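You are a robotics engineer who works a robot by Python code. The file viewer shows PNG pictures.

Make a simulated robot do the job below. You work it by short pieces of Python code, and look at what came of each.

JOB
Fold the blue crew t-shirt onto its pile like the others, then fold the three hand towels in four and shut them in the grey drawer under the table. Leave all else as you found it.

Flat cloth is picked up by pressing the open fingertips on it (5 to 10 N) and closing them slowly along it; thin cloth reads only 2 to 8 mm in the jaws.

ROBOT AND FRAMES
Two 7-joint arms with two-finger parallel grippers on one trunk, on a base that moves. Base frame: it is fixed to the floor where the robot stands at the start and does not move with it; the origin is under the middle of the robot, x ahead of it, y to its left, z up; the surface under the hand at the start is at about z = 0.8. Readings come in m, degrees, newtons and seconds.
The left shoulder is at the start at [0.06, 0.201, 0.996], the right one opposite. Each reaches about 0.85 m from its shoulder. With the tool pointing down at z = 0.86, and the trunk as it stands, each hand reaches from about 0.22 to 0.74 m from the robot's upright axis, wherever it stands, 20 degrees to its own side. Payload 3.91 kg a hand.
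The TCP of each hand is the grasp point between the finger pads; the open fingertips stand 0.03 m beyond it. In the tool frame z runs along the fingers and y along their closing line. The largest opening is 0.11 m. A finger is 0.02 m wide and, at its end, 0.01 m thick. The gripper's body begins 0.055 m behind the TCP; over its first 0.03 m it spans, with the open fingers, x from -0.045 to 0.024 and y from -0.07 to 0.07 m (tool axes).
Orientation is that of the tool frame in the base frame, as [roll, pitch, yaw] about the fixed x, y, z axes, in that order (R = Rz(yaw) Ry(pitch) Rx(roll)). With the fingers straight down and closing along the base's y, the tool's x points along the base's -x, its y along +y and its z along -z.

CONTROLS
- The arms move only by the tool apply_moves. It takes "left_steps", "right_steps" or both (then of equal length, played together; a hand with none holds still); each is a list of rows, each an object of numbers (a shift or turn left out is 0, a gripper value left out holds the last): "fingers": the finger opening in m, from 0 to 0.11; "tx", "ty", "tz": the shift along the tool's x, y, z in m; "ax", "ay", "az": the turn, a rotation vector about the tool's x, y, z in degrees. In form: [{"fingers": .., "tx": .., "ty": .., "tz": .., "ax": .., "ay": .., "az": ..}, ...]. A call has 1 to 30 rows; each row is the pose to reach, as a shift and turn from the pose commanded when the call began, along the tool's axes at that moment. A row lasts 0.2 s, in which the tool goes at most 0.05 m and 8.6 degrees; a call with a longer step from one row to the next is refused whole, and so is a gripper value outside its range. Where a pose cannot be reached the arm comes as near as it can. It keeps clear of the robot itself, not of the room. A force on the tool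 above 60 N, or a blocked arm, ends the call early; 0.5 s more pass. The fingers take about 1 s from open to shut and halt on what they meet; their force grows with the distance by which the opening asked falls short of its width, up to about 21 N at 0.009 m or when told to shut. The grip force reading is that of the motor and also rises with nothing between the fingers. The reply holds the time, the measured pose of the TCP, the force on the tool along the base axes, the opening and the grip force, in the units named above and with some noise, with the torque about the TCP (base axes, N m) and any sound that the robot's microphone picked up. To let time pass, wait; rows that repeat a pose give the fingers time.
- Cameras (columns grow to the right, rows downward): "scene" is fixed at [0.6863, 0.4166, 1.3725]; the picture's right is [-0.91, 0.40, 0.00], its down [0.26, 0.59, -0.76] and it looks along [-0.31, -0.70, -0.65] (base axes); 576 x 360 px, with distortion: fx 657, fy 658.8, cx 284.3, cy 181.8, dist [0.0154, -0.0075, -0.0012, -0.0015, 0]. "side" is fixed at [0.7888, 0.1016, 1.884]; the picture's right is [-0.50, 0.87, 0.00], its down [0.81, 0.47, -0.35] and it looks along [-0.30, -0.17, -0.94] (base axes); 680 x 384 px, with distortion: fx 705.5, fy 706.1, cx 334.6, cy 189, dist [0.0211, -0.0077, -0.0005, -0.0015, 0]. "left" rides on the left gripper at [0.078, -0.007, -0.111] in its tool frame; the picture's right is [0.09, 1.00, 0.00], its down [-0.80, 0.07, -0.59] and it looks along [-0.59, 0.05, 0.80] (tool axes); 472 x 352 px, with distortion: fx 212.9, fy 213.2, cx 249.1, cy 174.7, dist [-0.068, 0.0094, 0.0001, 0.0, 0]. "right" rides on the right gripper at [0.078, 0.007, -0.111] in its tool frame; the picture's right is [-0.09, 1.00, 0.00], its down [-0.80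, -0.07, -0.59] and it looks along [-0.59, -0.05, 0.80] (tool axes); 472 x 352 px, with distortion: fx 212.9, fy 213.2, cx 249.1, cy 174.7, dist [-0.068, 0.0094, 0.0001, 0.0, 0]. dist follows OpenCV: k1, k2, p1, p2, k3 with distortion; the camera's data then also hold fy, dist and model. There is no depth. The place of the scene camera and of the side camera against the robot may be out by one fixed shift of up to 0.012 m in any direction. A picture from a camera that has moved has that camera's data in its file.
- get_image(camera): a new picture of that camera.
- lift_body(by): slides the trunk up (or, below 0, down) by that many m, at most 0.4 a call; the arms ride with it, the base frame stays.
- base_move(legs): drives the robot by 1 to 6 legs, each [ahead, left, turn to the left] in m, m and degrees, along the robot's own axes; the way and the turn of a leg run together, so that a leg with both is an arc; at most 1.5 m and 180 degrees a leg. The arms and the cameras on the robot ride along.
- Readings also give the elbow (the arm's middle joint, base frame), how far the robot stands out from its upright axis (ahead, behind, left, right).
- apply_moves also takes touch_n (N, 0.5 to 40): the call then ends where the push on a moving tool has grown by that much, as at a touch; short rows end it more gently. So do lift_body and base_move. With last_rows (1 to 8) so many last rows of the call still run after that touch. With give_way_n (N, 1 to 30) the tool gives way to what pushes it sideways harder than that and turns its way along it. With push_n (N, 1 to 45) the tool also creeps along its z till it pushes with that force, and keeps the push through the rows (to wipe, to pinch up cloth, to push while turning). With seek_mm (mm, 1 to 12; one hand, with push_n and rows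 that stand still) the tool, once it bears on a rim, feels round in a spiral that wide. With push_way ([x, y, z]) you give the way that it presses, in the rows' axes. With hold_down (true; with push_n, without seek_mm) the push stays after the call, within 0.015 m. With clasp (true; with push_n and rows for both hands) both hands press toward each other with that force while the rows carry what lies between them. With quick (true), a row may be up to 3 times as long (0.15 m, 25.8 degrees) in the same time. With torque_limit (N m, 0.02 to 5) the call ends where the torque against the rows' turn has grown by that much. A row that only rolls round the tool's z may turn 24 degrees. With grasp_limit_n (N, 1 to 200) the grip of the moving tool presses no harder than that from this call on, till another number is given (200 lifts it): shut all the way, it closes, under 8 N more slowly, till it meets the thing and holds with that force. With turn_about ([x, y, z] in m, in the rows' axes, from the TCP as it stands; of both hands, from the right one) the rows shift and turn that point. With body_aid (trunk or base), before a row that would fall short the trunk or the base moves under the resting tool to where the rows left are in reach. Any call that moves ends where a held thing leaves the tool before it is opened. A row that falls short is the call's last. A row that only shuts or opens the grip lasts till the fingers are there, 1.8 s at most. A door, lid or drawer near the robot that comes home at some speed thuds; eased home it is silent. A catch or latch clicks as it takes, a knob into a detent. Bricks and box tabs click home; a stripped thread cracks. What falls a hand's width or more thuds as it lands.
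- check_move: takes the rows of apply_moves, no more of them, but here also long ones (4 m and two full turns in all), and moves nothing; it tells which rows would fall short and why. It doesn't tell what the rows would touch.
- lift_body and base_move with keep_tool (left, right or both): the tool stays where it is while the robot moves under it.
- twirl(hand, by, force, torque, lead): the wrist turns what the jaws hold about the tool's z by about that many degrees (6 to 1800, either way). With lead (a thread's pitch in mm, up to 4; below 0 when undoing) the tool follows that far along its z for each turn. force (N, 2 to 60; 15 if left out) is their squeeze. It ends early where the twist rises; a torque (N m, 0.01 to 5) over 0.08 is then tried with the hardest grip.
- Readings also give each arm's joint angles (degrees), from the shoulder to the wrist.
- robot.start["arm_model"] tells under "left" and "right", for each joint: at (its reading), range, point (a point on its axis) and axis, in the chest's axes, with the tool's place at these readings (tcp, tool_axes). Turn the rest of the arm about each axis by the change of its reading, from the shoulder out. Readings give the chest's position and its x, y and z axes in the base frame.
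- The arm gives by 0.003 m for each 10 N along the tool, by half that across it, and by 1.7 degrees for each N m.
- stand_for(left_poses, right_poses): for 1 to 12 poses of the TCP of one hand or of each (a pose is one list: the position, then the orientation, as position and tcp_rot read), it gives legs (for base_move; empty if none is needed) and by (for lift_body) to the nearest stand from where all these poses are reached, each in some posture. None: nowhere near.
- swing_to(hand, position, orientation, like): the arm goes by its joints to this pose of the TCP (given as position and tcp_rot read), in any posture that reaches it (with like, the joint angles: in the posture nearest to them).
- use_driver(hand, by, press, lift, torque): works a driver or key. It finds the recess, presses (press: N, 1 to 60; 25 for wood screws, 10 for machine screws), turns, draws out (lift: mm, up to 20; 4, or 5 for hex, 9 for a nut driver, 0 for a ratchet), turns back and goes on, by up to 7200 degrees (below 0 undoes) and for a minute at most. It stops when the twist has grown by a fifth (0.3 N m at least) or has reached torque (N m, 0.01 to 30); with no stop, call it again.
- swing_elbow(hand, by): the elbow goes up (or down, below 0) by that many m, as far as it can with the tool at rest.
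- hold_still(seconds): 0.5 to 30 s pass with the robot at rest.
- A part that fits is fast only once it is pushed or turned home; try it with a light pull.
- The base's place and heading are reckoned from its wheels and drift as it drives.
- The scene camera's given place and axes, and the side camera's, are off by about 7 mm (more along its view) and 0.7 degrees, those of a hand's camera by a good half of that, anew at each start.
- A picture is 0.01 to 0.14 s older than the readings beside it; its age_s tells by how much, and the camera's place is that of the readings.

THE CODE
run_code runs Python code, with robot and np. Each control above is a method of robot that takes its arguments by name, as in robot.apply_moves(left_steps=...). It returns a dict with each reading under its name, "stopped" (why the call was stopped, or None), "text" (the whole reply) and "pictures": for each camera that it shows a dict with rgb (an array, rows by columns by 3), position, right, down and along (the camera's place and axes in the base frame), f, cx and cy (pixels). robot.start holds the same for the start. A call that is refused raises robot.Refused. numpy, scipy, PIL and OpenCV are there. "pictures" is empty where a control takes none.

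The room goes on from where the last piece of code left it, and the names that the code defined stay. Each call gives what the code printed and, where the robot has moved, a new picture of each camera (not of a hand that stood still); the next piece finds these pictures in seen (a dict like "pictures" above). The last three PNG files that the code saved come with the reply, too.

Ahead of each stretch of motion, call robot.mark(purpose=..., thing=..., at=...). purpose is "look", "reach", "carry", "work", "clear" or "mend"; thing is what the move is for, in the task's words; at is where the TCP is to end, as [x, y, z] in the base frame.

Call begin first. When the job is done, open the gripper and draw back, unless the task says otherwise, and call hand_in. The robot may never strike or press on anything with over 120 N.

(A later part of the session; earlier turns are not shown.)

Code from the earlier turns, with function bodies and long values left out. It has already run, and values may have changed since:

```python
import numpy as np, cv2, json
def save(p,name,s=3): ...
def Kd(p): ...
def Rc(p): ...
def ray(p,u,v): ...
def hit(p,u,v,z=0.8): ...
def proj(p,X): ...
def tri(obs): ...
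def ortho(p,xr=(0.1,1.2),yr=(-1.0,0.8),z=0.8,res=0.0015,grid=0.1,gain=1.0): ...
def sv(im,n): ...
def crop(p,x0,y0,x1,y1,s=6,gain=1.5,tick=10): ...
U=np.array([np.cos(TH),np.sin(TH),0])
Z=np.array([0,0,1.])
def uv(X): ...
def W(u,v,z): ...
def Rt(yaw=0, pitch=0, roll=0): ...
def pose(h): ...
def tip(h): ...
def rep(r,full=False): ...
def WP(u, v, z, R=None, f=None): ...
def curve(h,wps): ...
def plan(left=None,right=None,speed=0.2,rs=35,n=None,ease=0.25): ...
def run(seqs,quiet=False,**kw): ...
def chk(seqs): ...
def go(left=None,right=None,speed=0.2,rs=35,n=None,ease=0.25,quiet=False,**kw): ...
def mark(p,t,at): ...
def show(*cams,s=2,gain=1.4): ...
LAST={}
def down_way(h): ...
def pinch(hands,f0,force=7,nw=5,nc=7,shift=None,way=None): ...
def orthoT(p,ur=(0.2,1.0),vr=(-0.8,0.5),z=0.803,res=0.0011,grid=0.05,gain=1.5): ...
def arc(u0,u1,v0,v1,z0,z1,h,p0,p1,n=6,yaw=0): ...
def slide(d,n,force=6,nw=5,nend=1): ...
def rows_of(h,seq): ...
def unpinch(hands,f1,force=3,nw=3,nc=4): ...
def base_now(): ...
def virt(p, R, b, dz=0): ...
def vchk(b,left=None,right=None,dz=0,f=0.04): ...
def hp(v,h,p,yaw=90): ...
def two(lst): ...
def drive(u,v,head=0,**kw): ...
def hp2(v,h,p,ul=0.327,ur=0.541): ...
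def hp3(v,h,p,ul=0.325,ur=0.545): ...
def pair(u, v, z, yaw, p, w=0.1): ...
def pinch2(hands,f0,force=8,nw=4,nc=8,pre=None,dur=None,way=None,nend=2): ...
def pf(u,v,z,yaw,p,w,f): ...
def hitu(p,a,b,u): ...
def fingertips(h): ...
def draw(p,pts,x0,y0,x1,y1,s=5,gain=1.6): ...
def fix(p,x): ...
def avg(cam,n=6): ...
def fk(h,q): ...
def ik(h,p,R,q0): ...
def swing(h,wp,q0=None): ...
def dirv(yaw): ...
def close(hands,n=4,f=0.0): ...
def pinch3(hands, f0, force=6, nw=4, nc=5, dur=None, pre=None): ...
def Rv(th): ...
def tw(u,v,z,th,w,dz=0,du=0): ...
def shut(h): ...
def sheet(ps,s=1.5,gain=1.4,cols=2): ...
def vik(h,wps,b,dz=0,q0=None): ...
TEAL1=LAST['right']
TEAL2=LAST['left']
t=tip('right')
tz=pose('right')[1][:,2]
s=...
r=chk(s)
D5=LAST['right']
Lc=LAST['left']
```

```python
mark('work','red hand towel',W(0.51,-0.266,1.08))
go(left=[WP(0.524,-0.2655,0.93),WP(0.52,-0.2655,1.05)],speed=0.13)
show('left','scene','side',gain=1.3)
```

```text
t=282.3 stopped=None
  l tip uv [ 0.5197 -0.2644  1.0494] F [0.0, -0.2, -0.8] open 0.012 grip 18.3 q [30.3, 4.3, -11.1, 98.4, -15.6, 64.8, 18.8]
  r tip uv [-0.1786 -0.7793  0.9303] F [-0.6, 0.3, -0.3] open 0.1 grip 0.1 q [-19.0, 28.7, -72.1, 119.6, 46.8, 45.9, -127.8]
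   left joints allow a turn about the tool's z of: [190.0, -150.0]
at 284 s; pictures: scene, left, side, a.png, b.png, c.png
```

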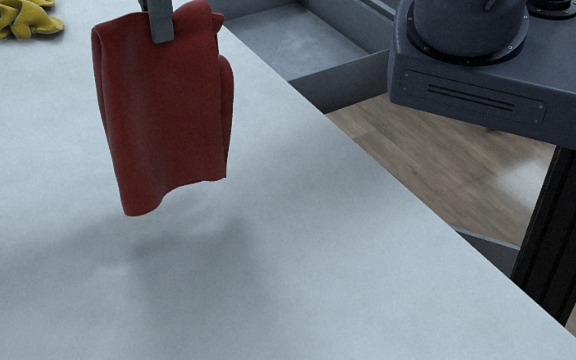

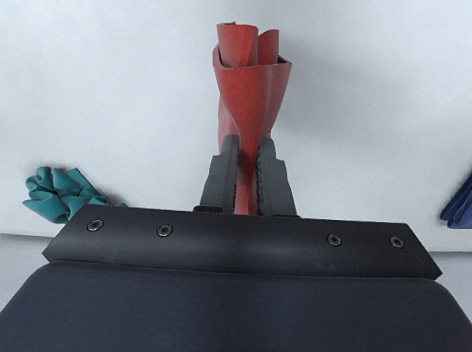

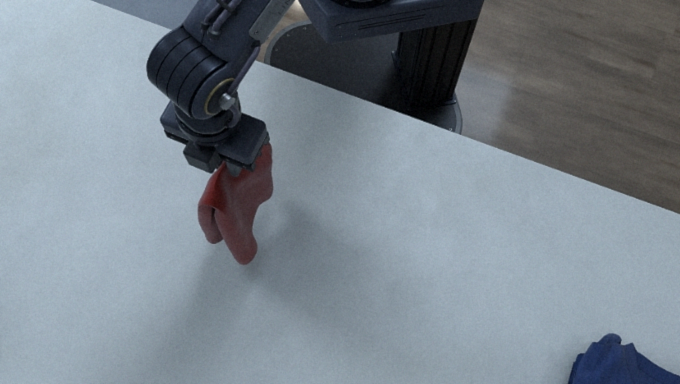

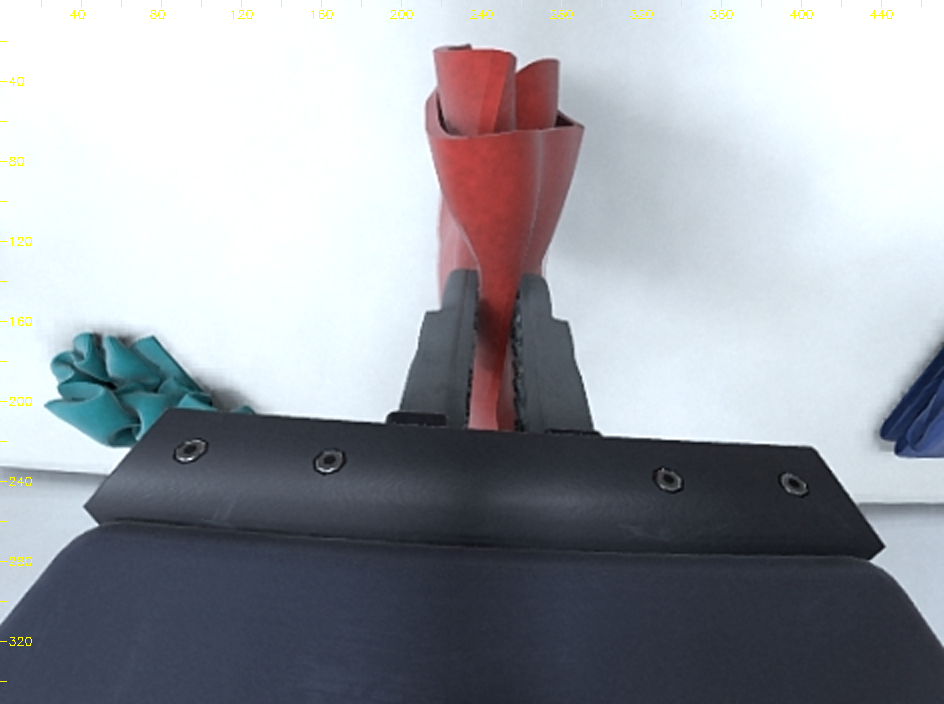

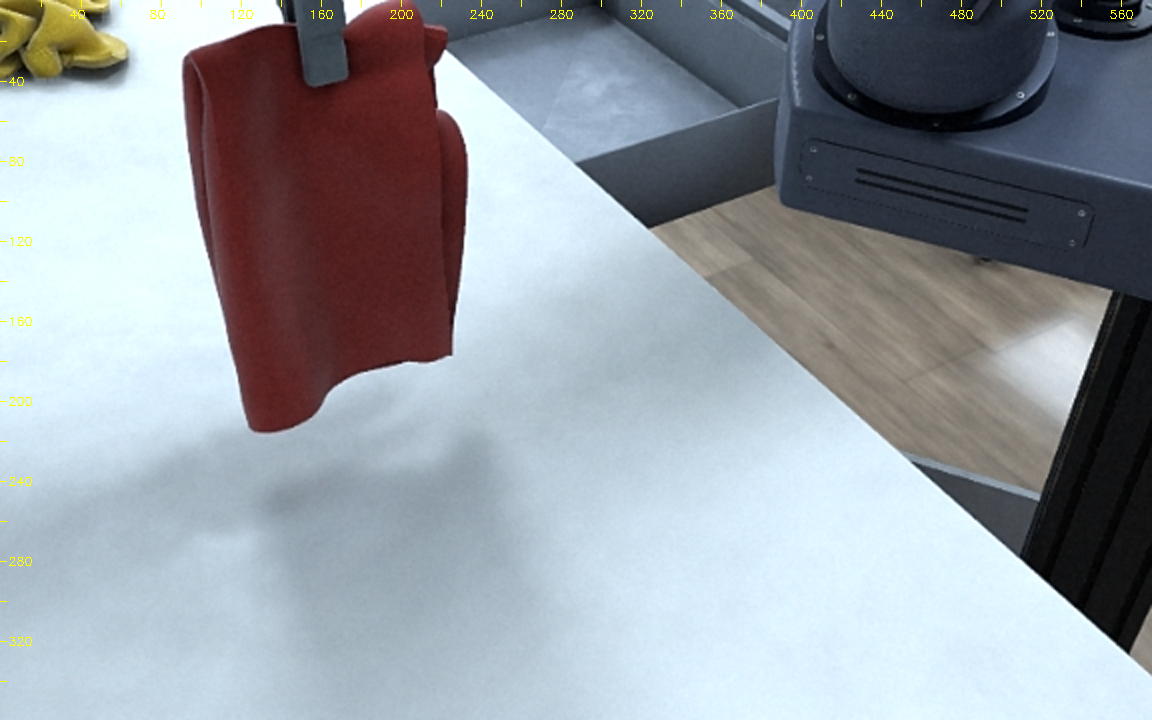

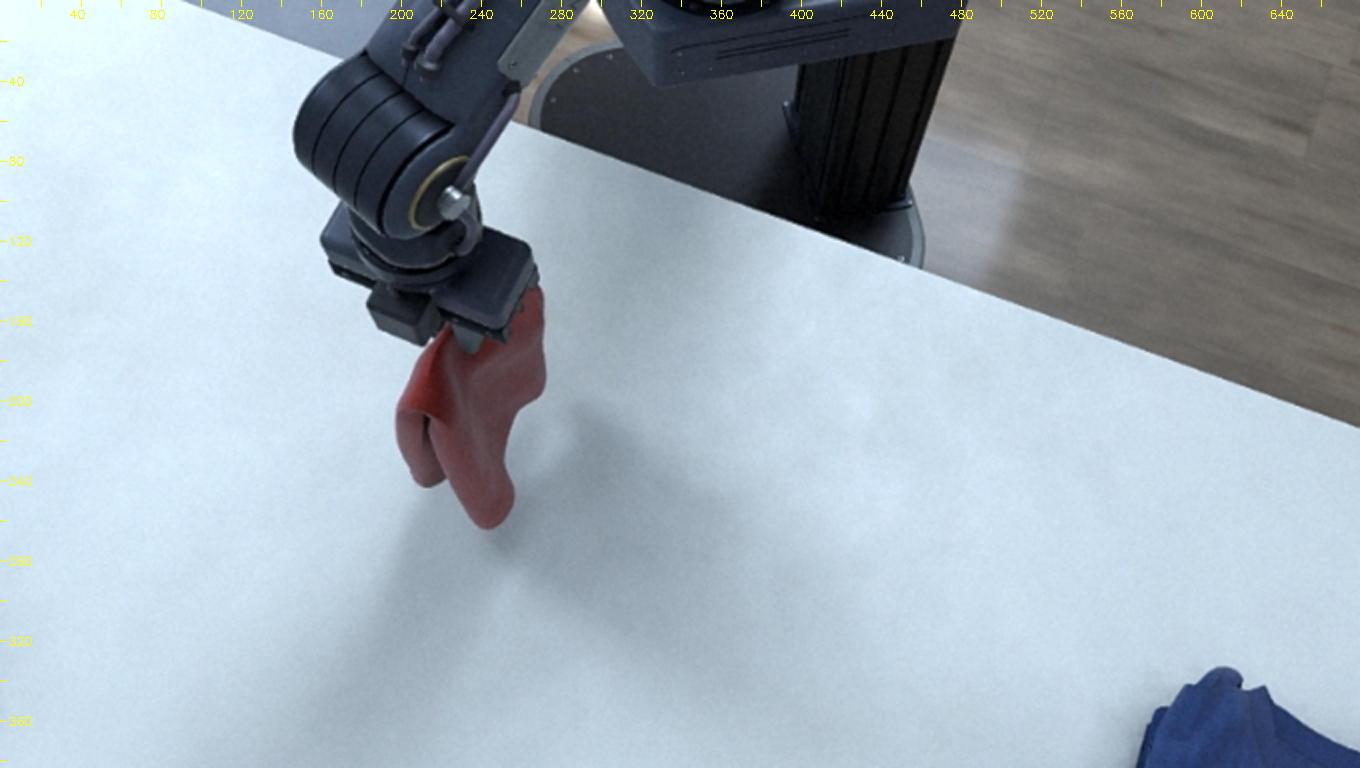

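```python
mark('carry','red hand towel',W(0.15,-0.885,0.91))
s=plan(left=[WP(0.36,-0.58,1.05,Rt(0,0,-5)),WP(0.17,-0.83,1.03,Rt(0,0,-15)),WP(0.15,-0.885,0.96,Rt(0,0,-18)),WP(0.15,-0.893,0.885,Rt(0,0,-18))],speed=0.22,ease=0.35);r=chk(s)
if 'short' not in r['text']: run(s)
show('right','left','scene',gain=1.5)
```

```text
24 rows: every row is in reach
t=288.9 stopped=None
  l tip uv [ 0.1478 -0.8933  0.8854] F [-0.1, 0.0, -0.5] open 0.0115 grip 17.6 q [-28.8, 78.3, 6.7, 46.4, -29.7, 50.6, 101.2]
  r tip uv [-0.1798 -0.78    0.9298] F [-0.4, 0.2, -0.4] open 0.1 grip 0.2 q [-19.1, 28.5, -72.3, 119.8, 46.7, 45.8, -127.9]
   left joints allow a turn about the tool's z of: [280.0, -80.0]
at 291 s; pictures: scene, left, side, a.png, b.png, c.png
```

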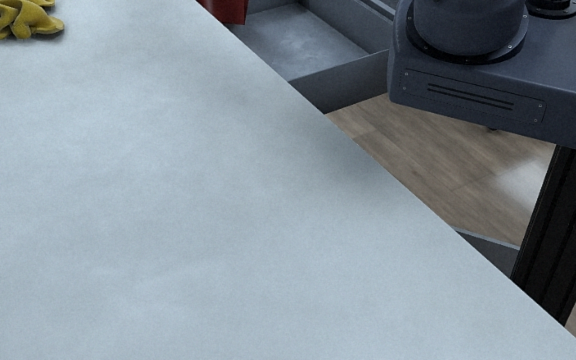

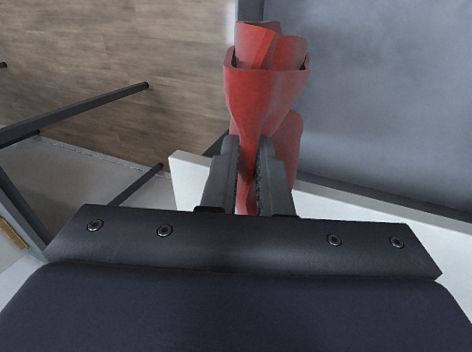

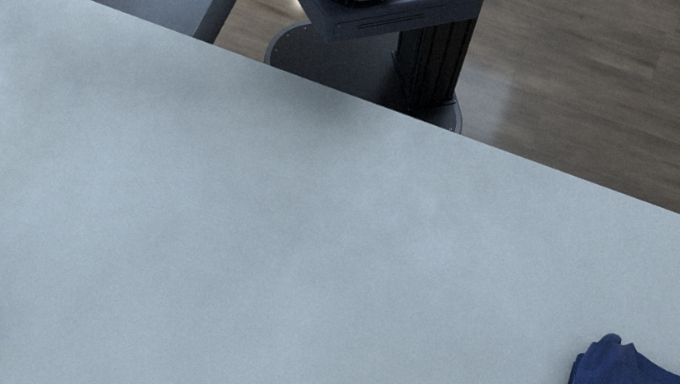

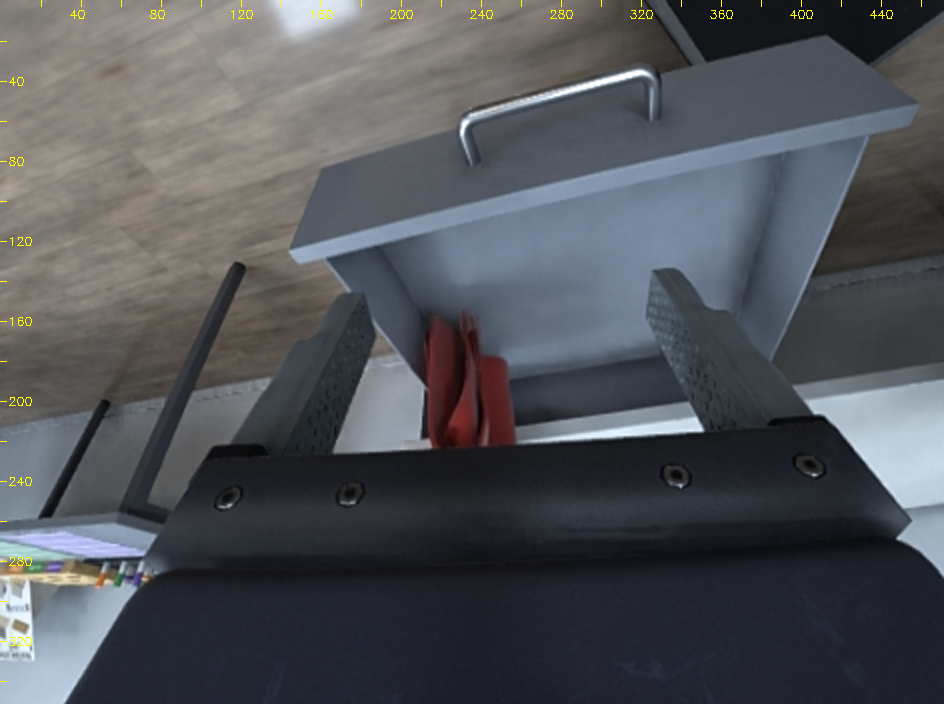

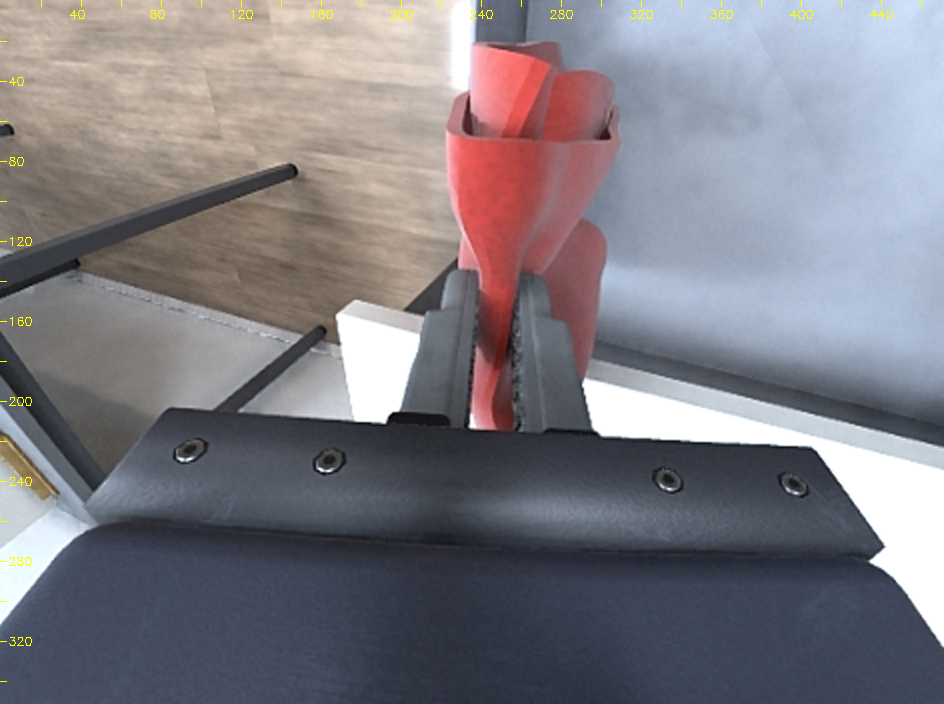

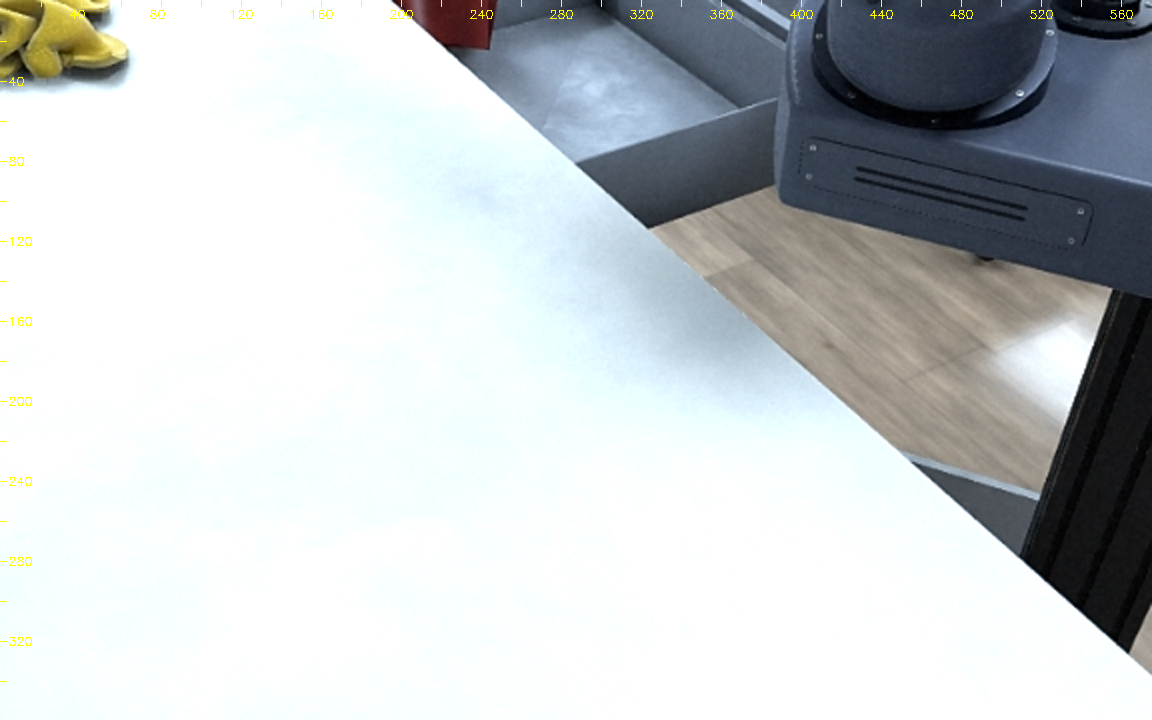

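```python
X,e=tri([(LAST['right'],232,155),(LAST['scene'],244,24)]);print(uv(X),e)
print([uv(hit(LAST['right'],*px,X[2])) for px in [(215,157),(252,178)]])
mark('carry','red hand towel',W(0.15,-0.79,0.81))
s=plan(left=[WP(0.15,-0.888,0.864,Rt(0,0,-20)),WP(0.15,-0.855,0.847,Rt(0,0,-24)),WP(0.15,-0.815,0.822,Rt(0,0,-30)),WP(0.15,-0.785,0.79,Rt(0,0,-34))],speed=0.1);r=chk(s)
if 'short' not in r['text']: run(s)
show('right','left',gain=1.6)
sv(crop(LAST['right'],170,90,380,235,5,1.8),'c.png')
```

```text
[ 0.0952 -0.8904  0.6794] [0.00048019143284649263, 0.00048019143284632463]
[array([ 0.0905, -0.9354,  0.6794]), array([ 0.2105, -0.867 ,  0.6794])]
9 rows: every row is in reach
t=294.0 stopped=None
  l tip uv [ 0.1514 -0.7854  0.7895] F [-0.3, 0.0, -0.3] open 0.0112 grip 16.7 q [-43.0, 74.9, -23.5, 92.8, -32.8, -10.1, 125.5]
  r tip uv [-0.1798 -0.78    0.9298] F [-0.4, 0.1, -0.2] open 0.1 grip 0.1 q [-19.0, 28.6, -72.1, 119.8, 46.8, 45.8, -128.0]
   left joints allow a turn about the tool's z of: [180.0, -220.0]
at 294 s; pictures: scene, left, side, a.png, b.png, c.png
```

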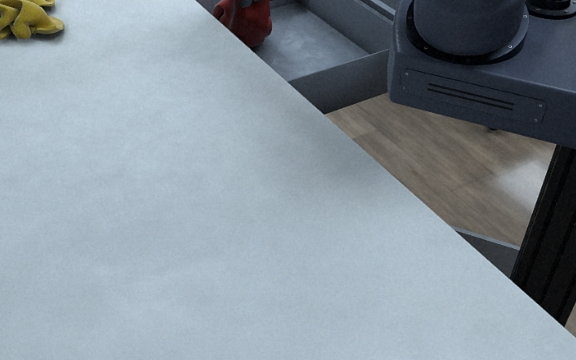

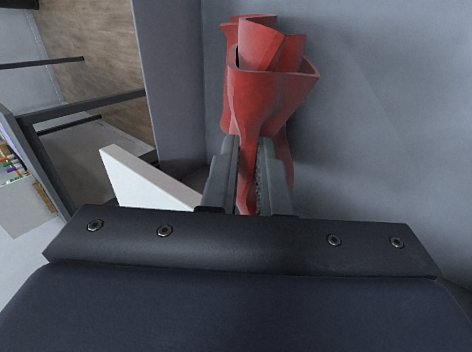

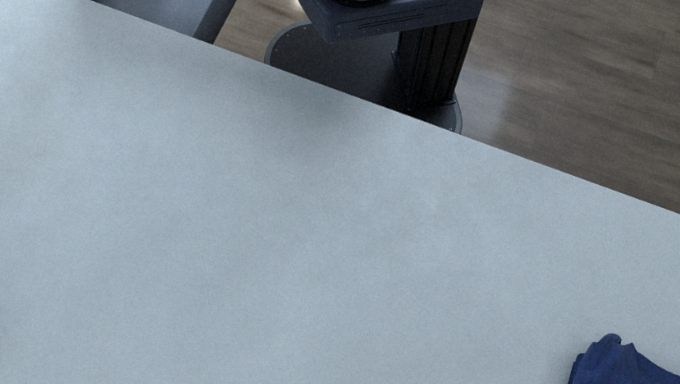

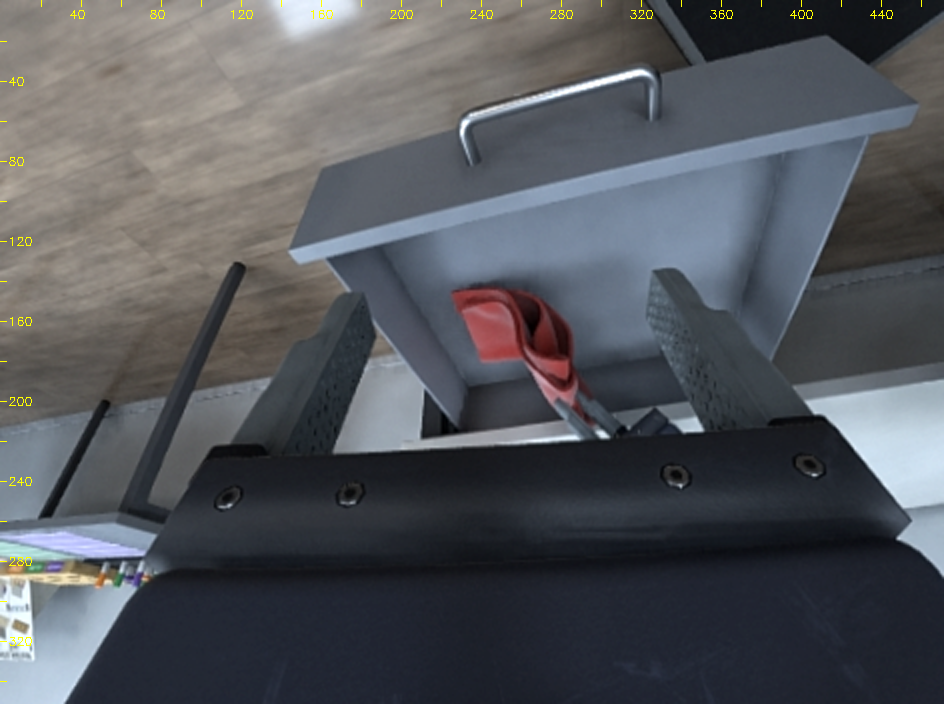

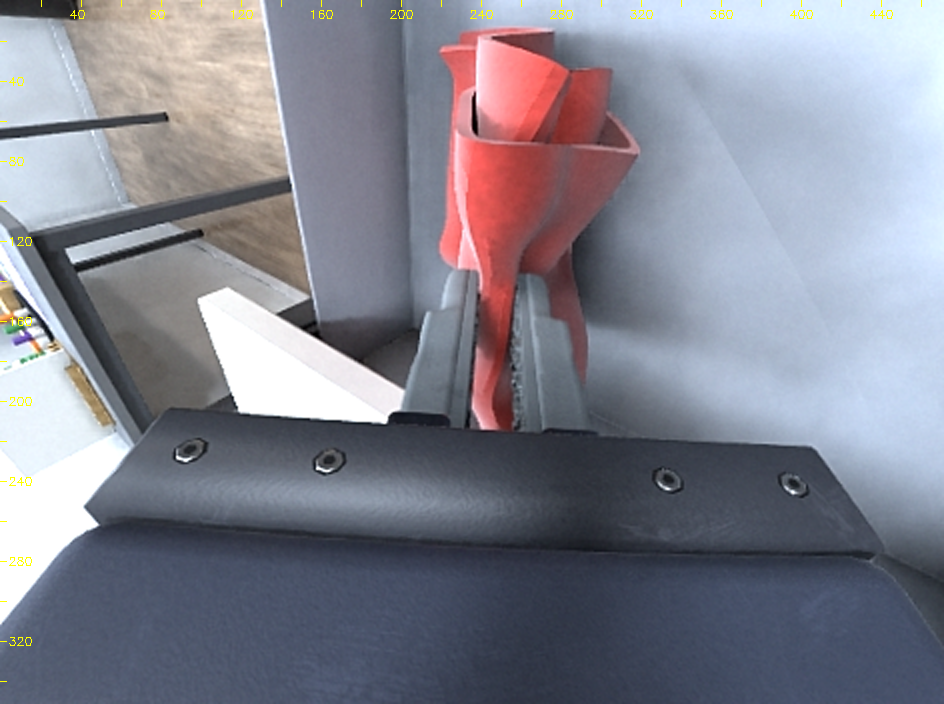

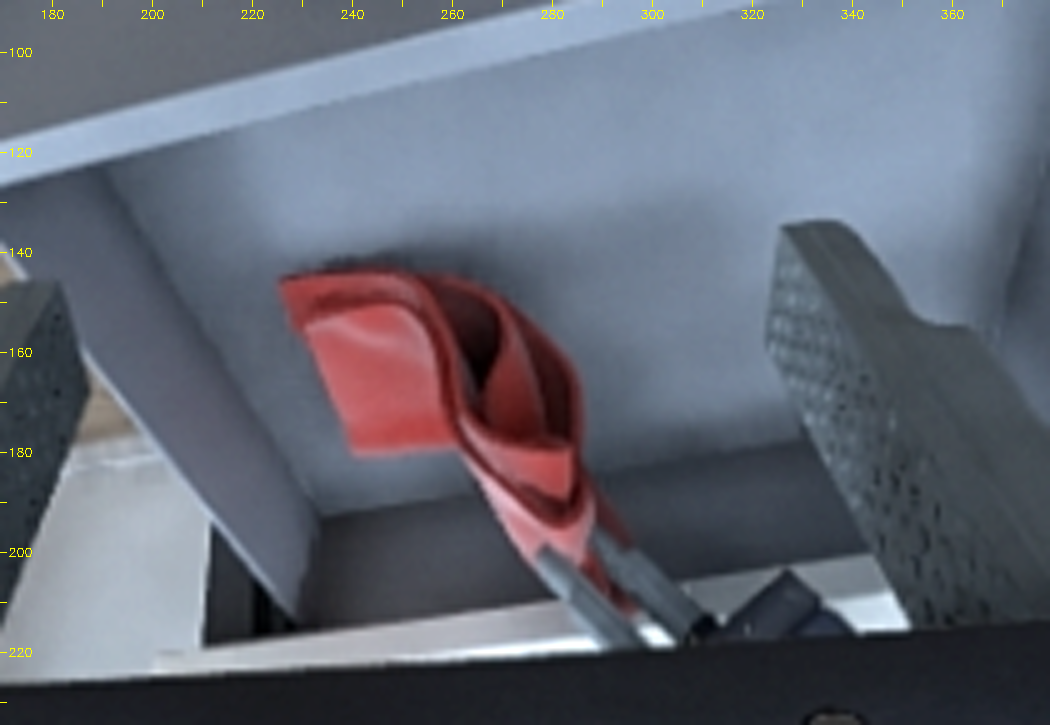

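```python
E=[uv(hit(LAST['right'],*px,z)) for px,z in [((226,145),0.66),((231,155),0.675),((241,180),0.68)]];print(E)
ve=E[0][1]+0.195;print(ve)
mark('carry','red hand towel',W(0.15,ve+0.02,0.71))
s=plan(left=[WP(0.15,ve-0.035,0.745,Rt(0,0,-38)),WP(0.15,ve-0.012,0.708,Rt(0,0,-40)),WP(0.15,ve,0.688,Rt(0,0,-40))],speed=0.09);r=chk(s)
if 'short' not in r['text']: run(s)
show('right','left',gain=1.6)
sv(crop(LAST['right'],170,90,380,235,5,1.8),'c.png')
```

```text
[array([ 0.0757, -0.9007,  0.66  ]), array([ 0.0999, -0.895 ,  0.675 ]), array([ 0.2103, -0.9009,  0.68  ])]
-0.7056898069769362
9 rows: every row is in reach
t=296.3 stopped=None
  l tip uv [ 0.1497 -0.7061  0.6877] F [-0.4, 0.1, 0.2] open 0.011 grip 16.4 q [-51.2, 96.7, -33.8, 102.3, -11.2, -42.8, 121.9]
  r tip uv [-0.1799 -0.78    0.9298] F [-0.3, 0.2, -0.2] open 0.1 grip 0.0 q [-19.2, 28.5, -72.4, 119.7, 46.6, 45.9, -127.7]
   left joints allow a turn about the tool's z of: [60.0, -200.0]
at 296 s; pictures: scene, left, side, a.png, b.png, c.png
```

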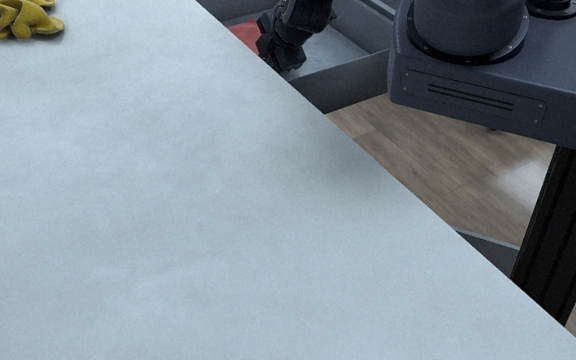

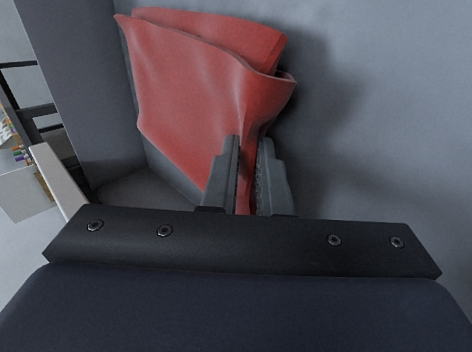

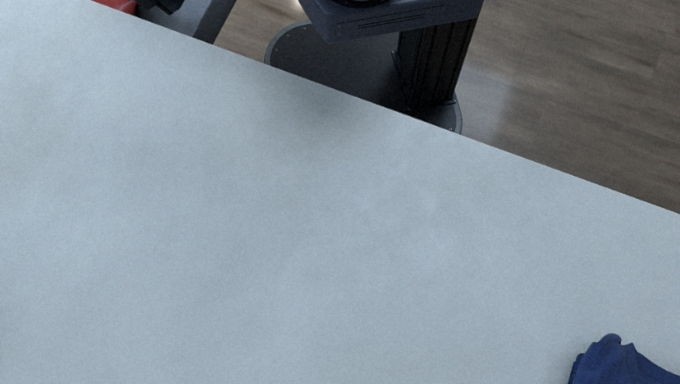

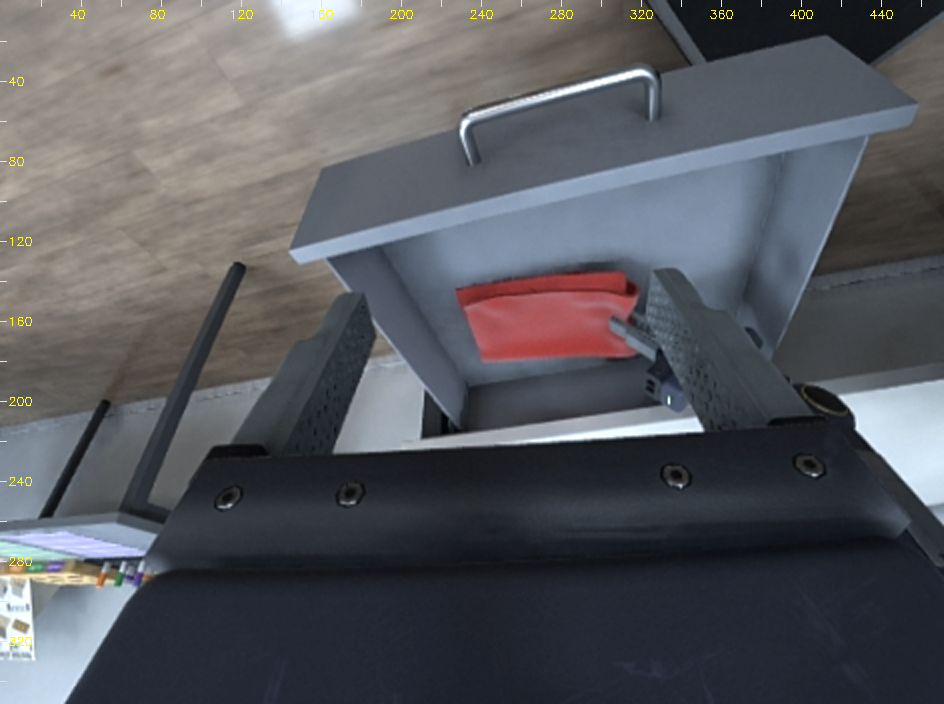

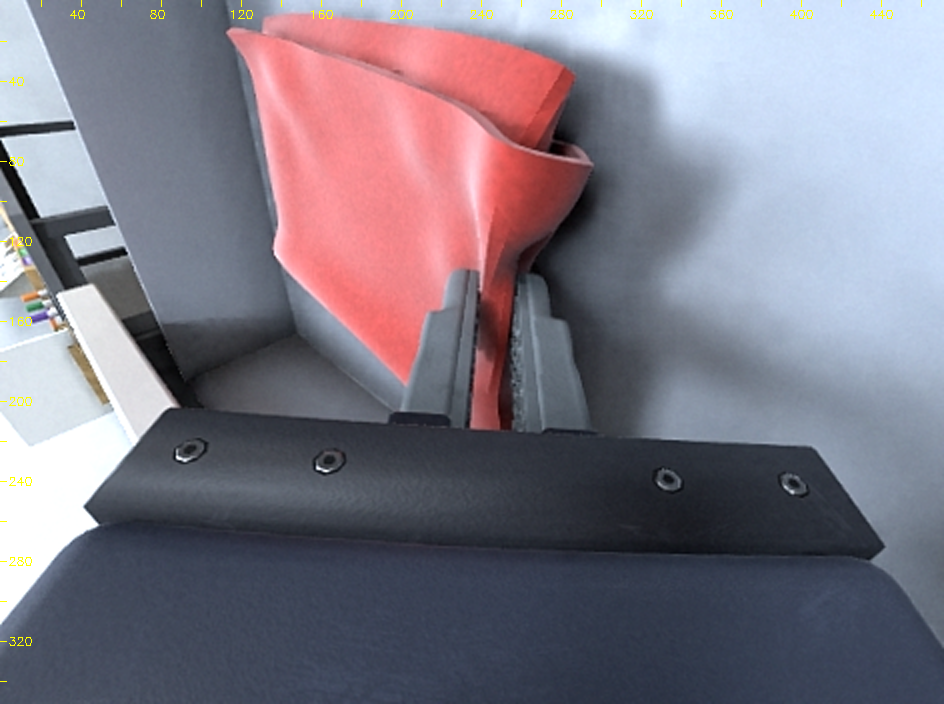

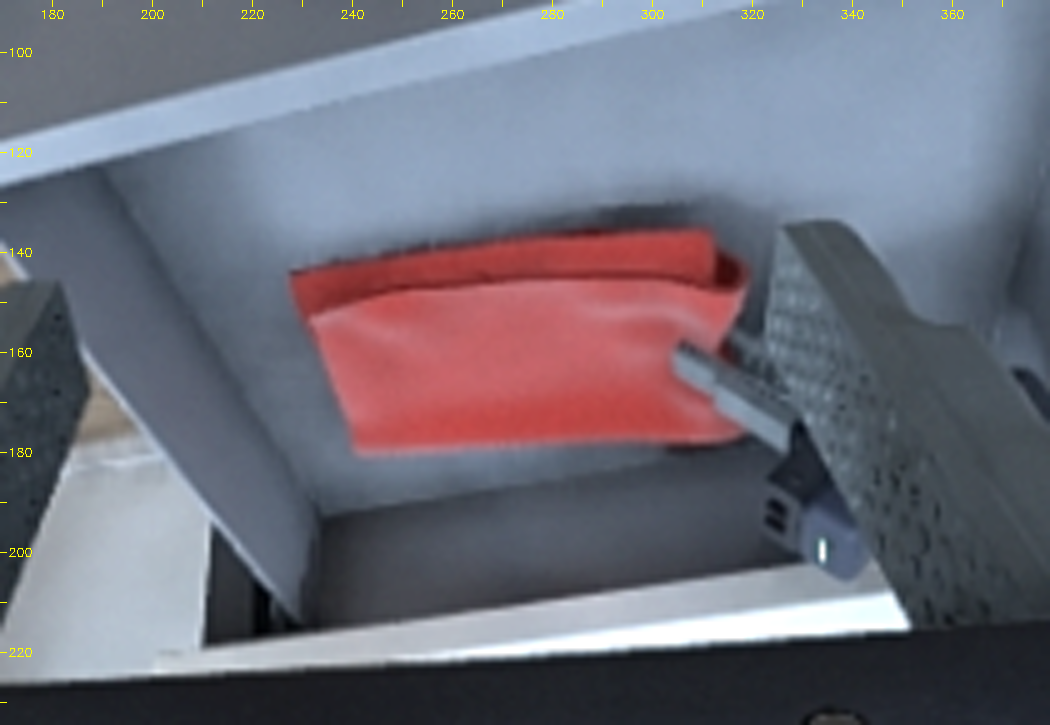

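```python
t=tip('left');tz=pose('left')[1][:,2]
mark('clear','red hand towel',W(0.3,-0.55,1.02))
go(left=[(t-0.002*Z,None,0.034)],n=3,quiet=True)
s=plan(left=[(t-0.035*tz,None,0.036),WP(0.15,-0.675,0.78,Rt(0,0,-30),0.04),WP(0.17,-0.65,0.91,Rt(-15,0,-12),0.044),WP(0.3,-0.56,1.0,Rt(-50,10,0),0.044)],speed=0.2);r=chk(s)
if 'short' not in r['text']: run(s)
show('right','left',gain=1.6)
sv(crop(LAST['right'],170,90,380,235,5,1.8),'c.png')
```

```text
13 rows: every row is in reach
t=305.5 stopped=None
  l tip uv [ 0.2998 -0.5594  1.    ] F [-0.5, 0.2, 0.1] open 0.045 grip 0.0 q [0.6, 22.0, 20.6, 113.4, -41.6, 50.7, 51.3]
  r tip uv [-0.1792 -0.7798  0.9301] F [-0.6, 0.1, -0.2] open 0.1 grip 0.0 q [-18.9, 28.7, -72.1, 119.7, 46.8, 45.8, -127.9]
   left joints allow a turn about the tool's z of: [240.0, -130.0]
at 305 s; pictures: scene, left, side, a.png, b.png, c.png
```

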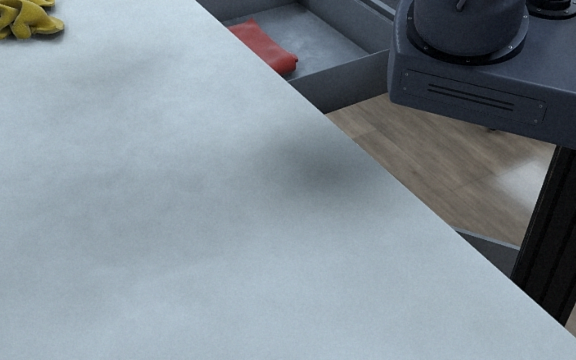

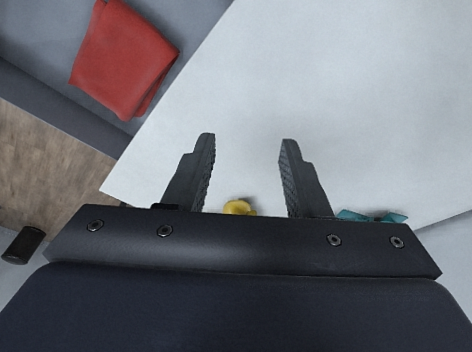

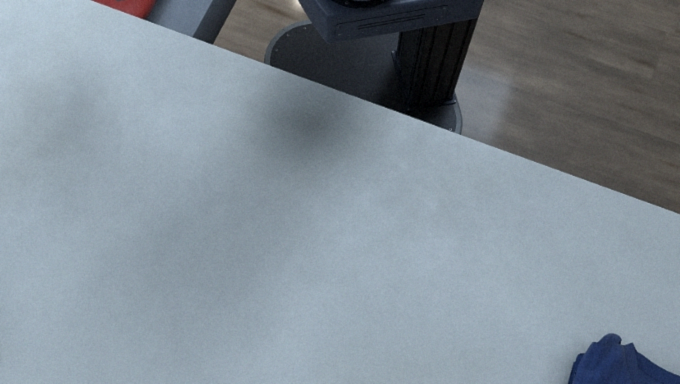

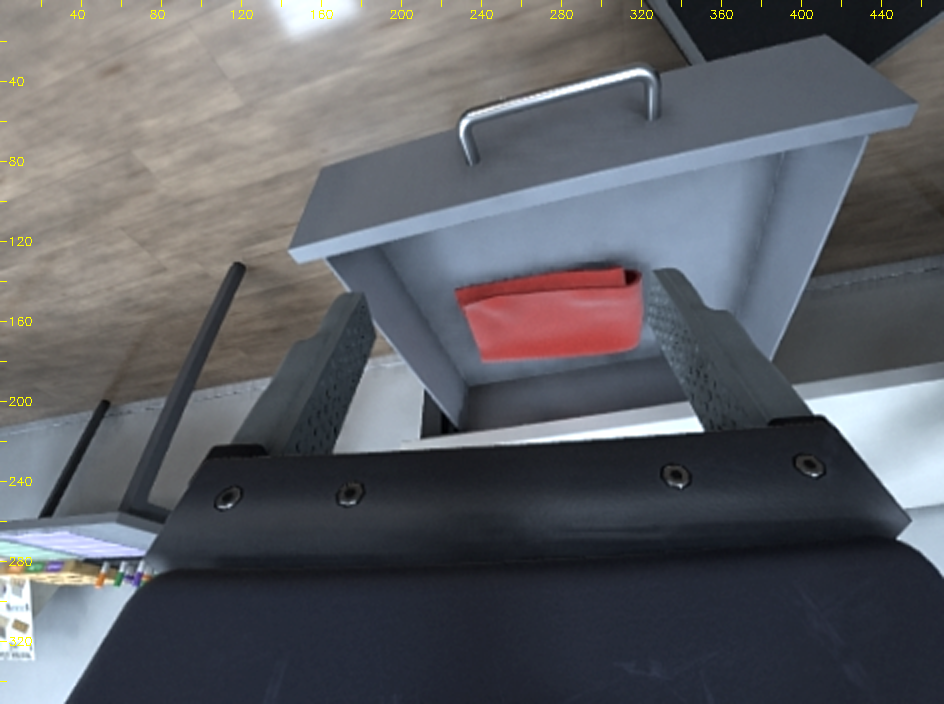

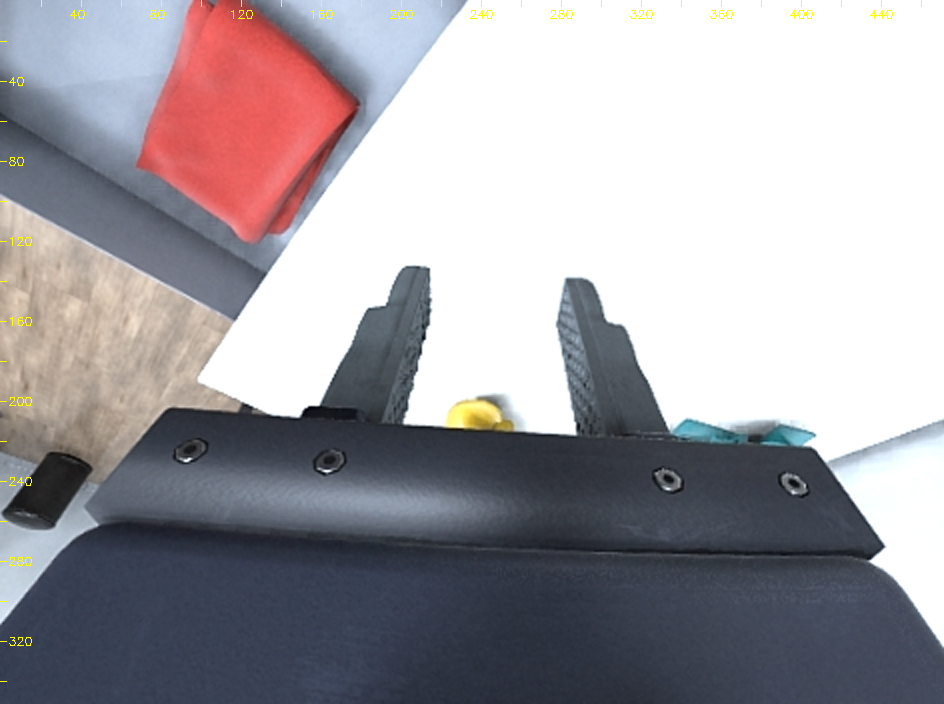

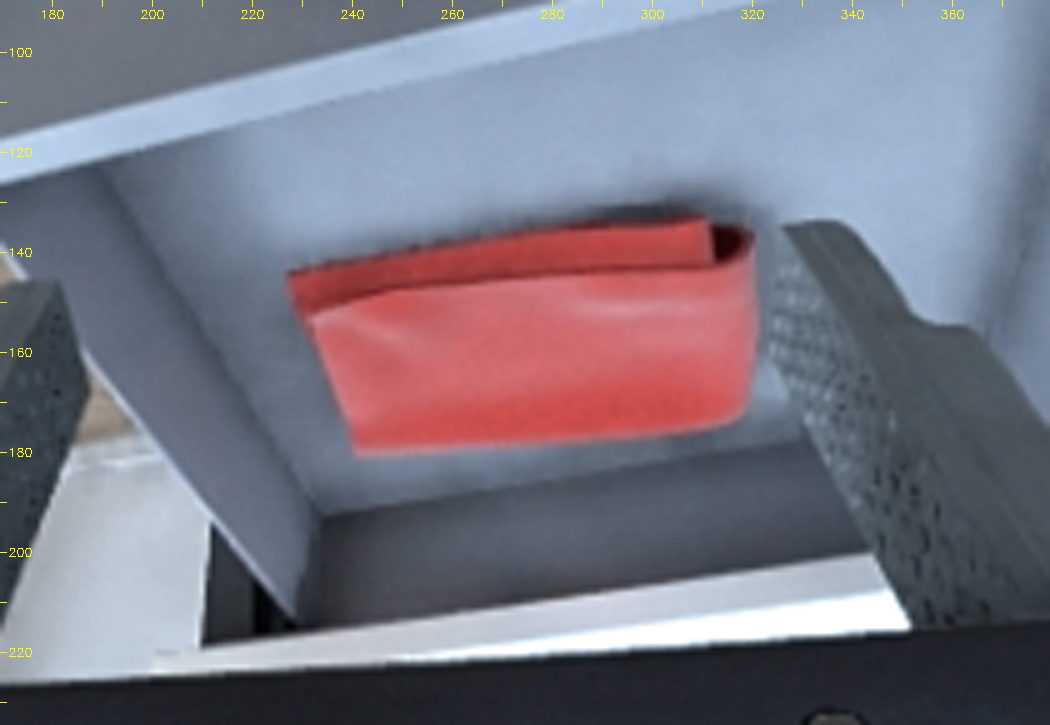

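```python
Rr,Lc=LAST['right'],LAST['left']
for a,b in [((231.5,153),(68,82)),((240.5,180.5),(123,120)),((318,173),(179,51))]:
    X,e=tri([(Rr,*a),(Lc,*b)]);print(uv(X),np.round(e,4))
print(uv(hit(Rr,227,144,0.66)),uv(hit(Rr,320,136,0.675)),uv(hit(Rr,311,133,0.675)))
sv(crop(Lc,50,0,200,135,7,1.6),'a.png')
sv(crop(TEAL2,340,160,472,245,8,1.3),'b.png')
sv(crop(TEAL1,0,110,120,215,8,1.7),'c.png')
X,e=tri([(TEAL1,78,149.5),(TEAL2,371.5,194)]);print('teal corner',uv(X),e)
```

```text
[ 0.0764 -0.8858  0.6921] [0.0013 0.0013]
[ 0.2036 -0.9002  0.6867] [0.0001 0.0001]
[ 0.2208 -0.6742  0.6917] [0.0045 0.0045]
[ 0.0735 -0.8968  0.66  ] [ 0.0951 -0.6692  0.675 ] [ 0.0792 -0.6901  0.675 ]
teal corner [ 0.7412 -0.6483  0.7951] [0.0011730259117109748, 0.0011730259117107775]
at 305 s; pictures: a.png, b.png, c.png
```

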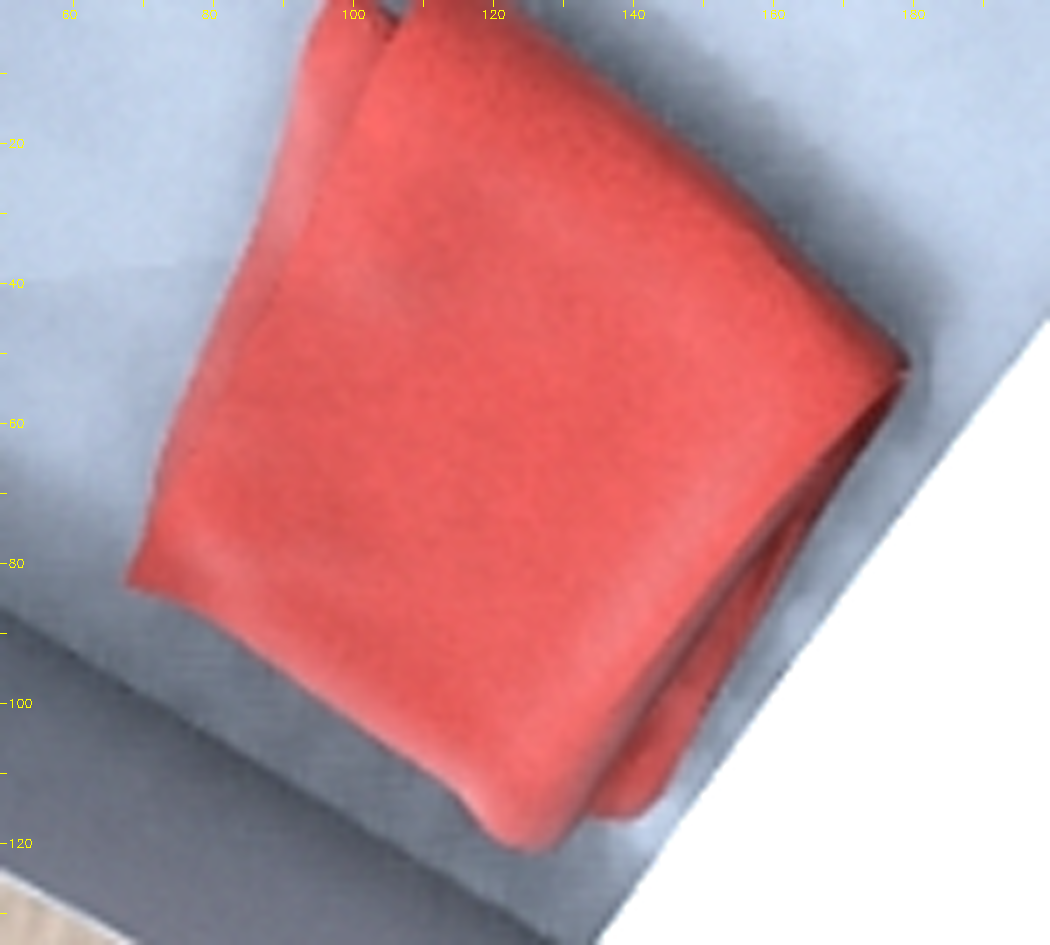

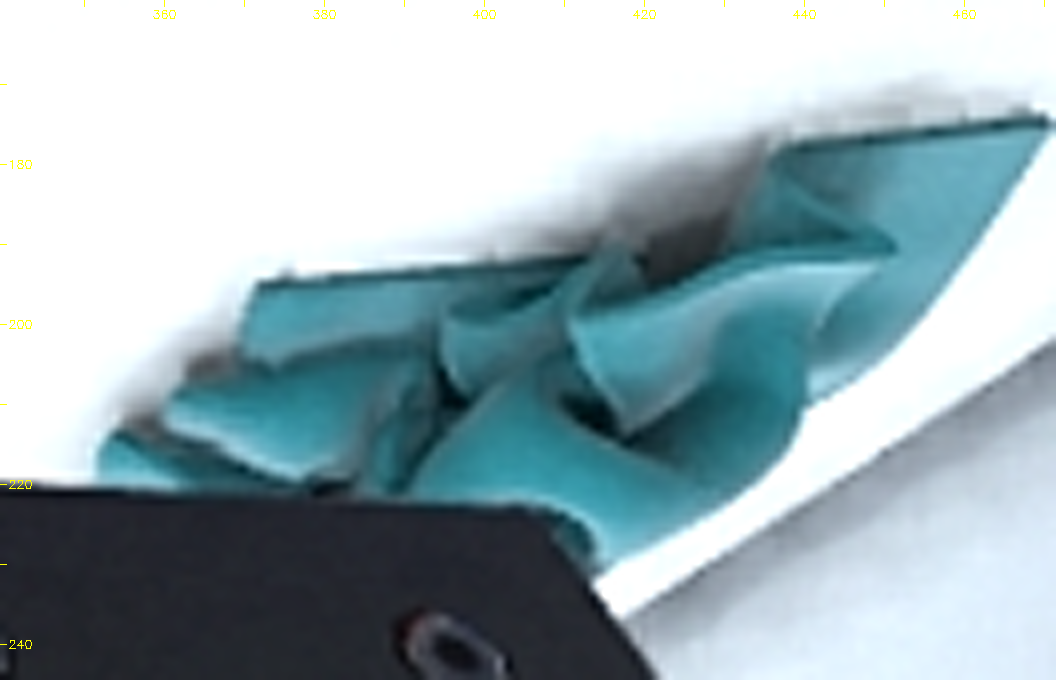

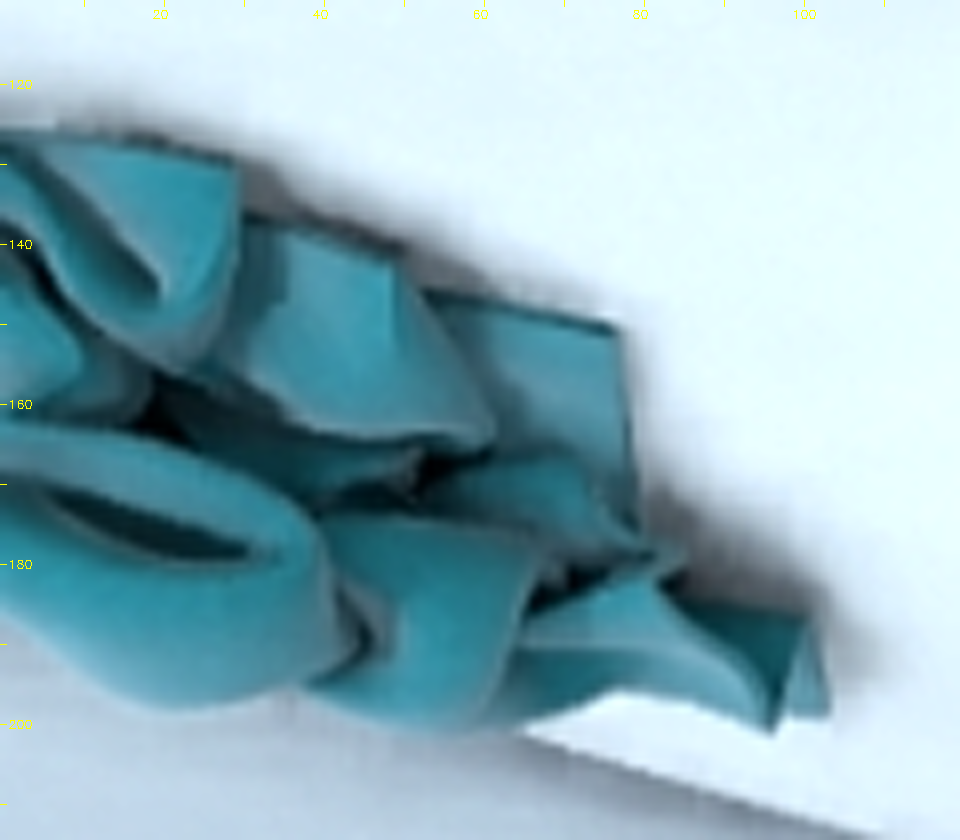

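```python
for p_ in (20,30,38):
    wps=[WP(0.66,-0.615,0.90,Rt(-30,p_),0.04),WP(0.75,-0.657,0.806,Rt(-30,p_),0.04)]
    vik('left',wps,(-0.068,-0.2825,-56.3))
    chk(plan(left=wps))
```

```text
[ 0.66  -0.615  0.9  ] [ 14.  56.  -6.  55. -24.  45.  20.] err 0.0 elbow z 1.26
    [ 0.75  -0.657  0.806] [ 21.  89.  -4.   2. -17.  57.   7.] err 19.7 elbow z 1.07
15 rows: left hand would fall short: row 14, 15 (row 14: joint 4 at its end (1 is at the shoulder); short by 0.02 m and 0.0 degrees; no clear posture reaches the last pose from here; it does with the base 0.1 m ahead and 0.0 to the left; it does with the tool turned by [-11.0, -28.0, 0.0] degrees about the base axes; with body_aid the robot looks for a place from which the rows are in reach)
    [ 0.66  -0.615  0.9  ] [ 12.  52.  -9.  68. -33.  27.  31.] err 0.0 elbow z 1.28
    [ 0.75  -0.657  0.806] [ 21.  84.  -5.  15. -20.  44.  12.] err 0.0 elbow z 1.10
15 rows: every row is in reach
    [ 0.66  -0.615  0.9  ] [  7.  51. -16.  76. -47.  14.  49.] err 0.0 elbow z 1.29
    [ 0.75  -0.657  0.806] [ 19.  77.  -9.  35. -26.  25.  22.] err 0.0 elbow z 1.14
15 rows: every row is in reach
at 305 s; pictures: scene, side
```

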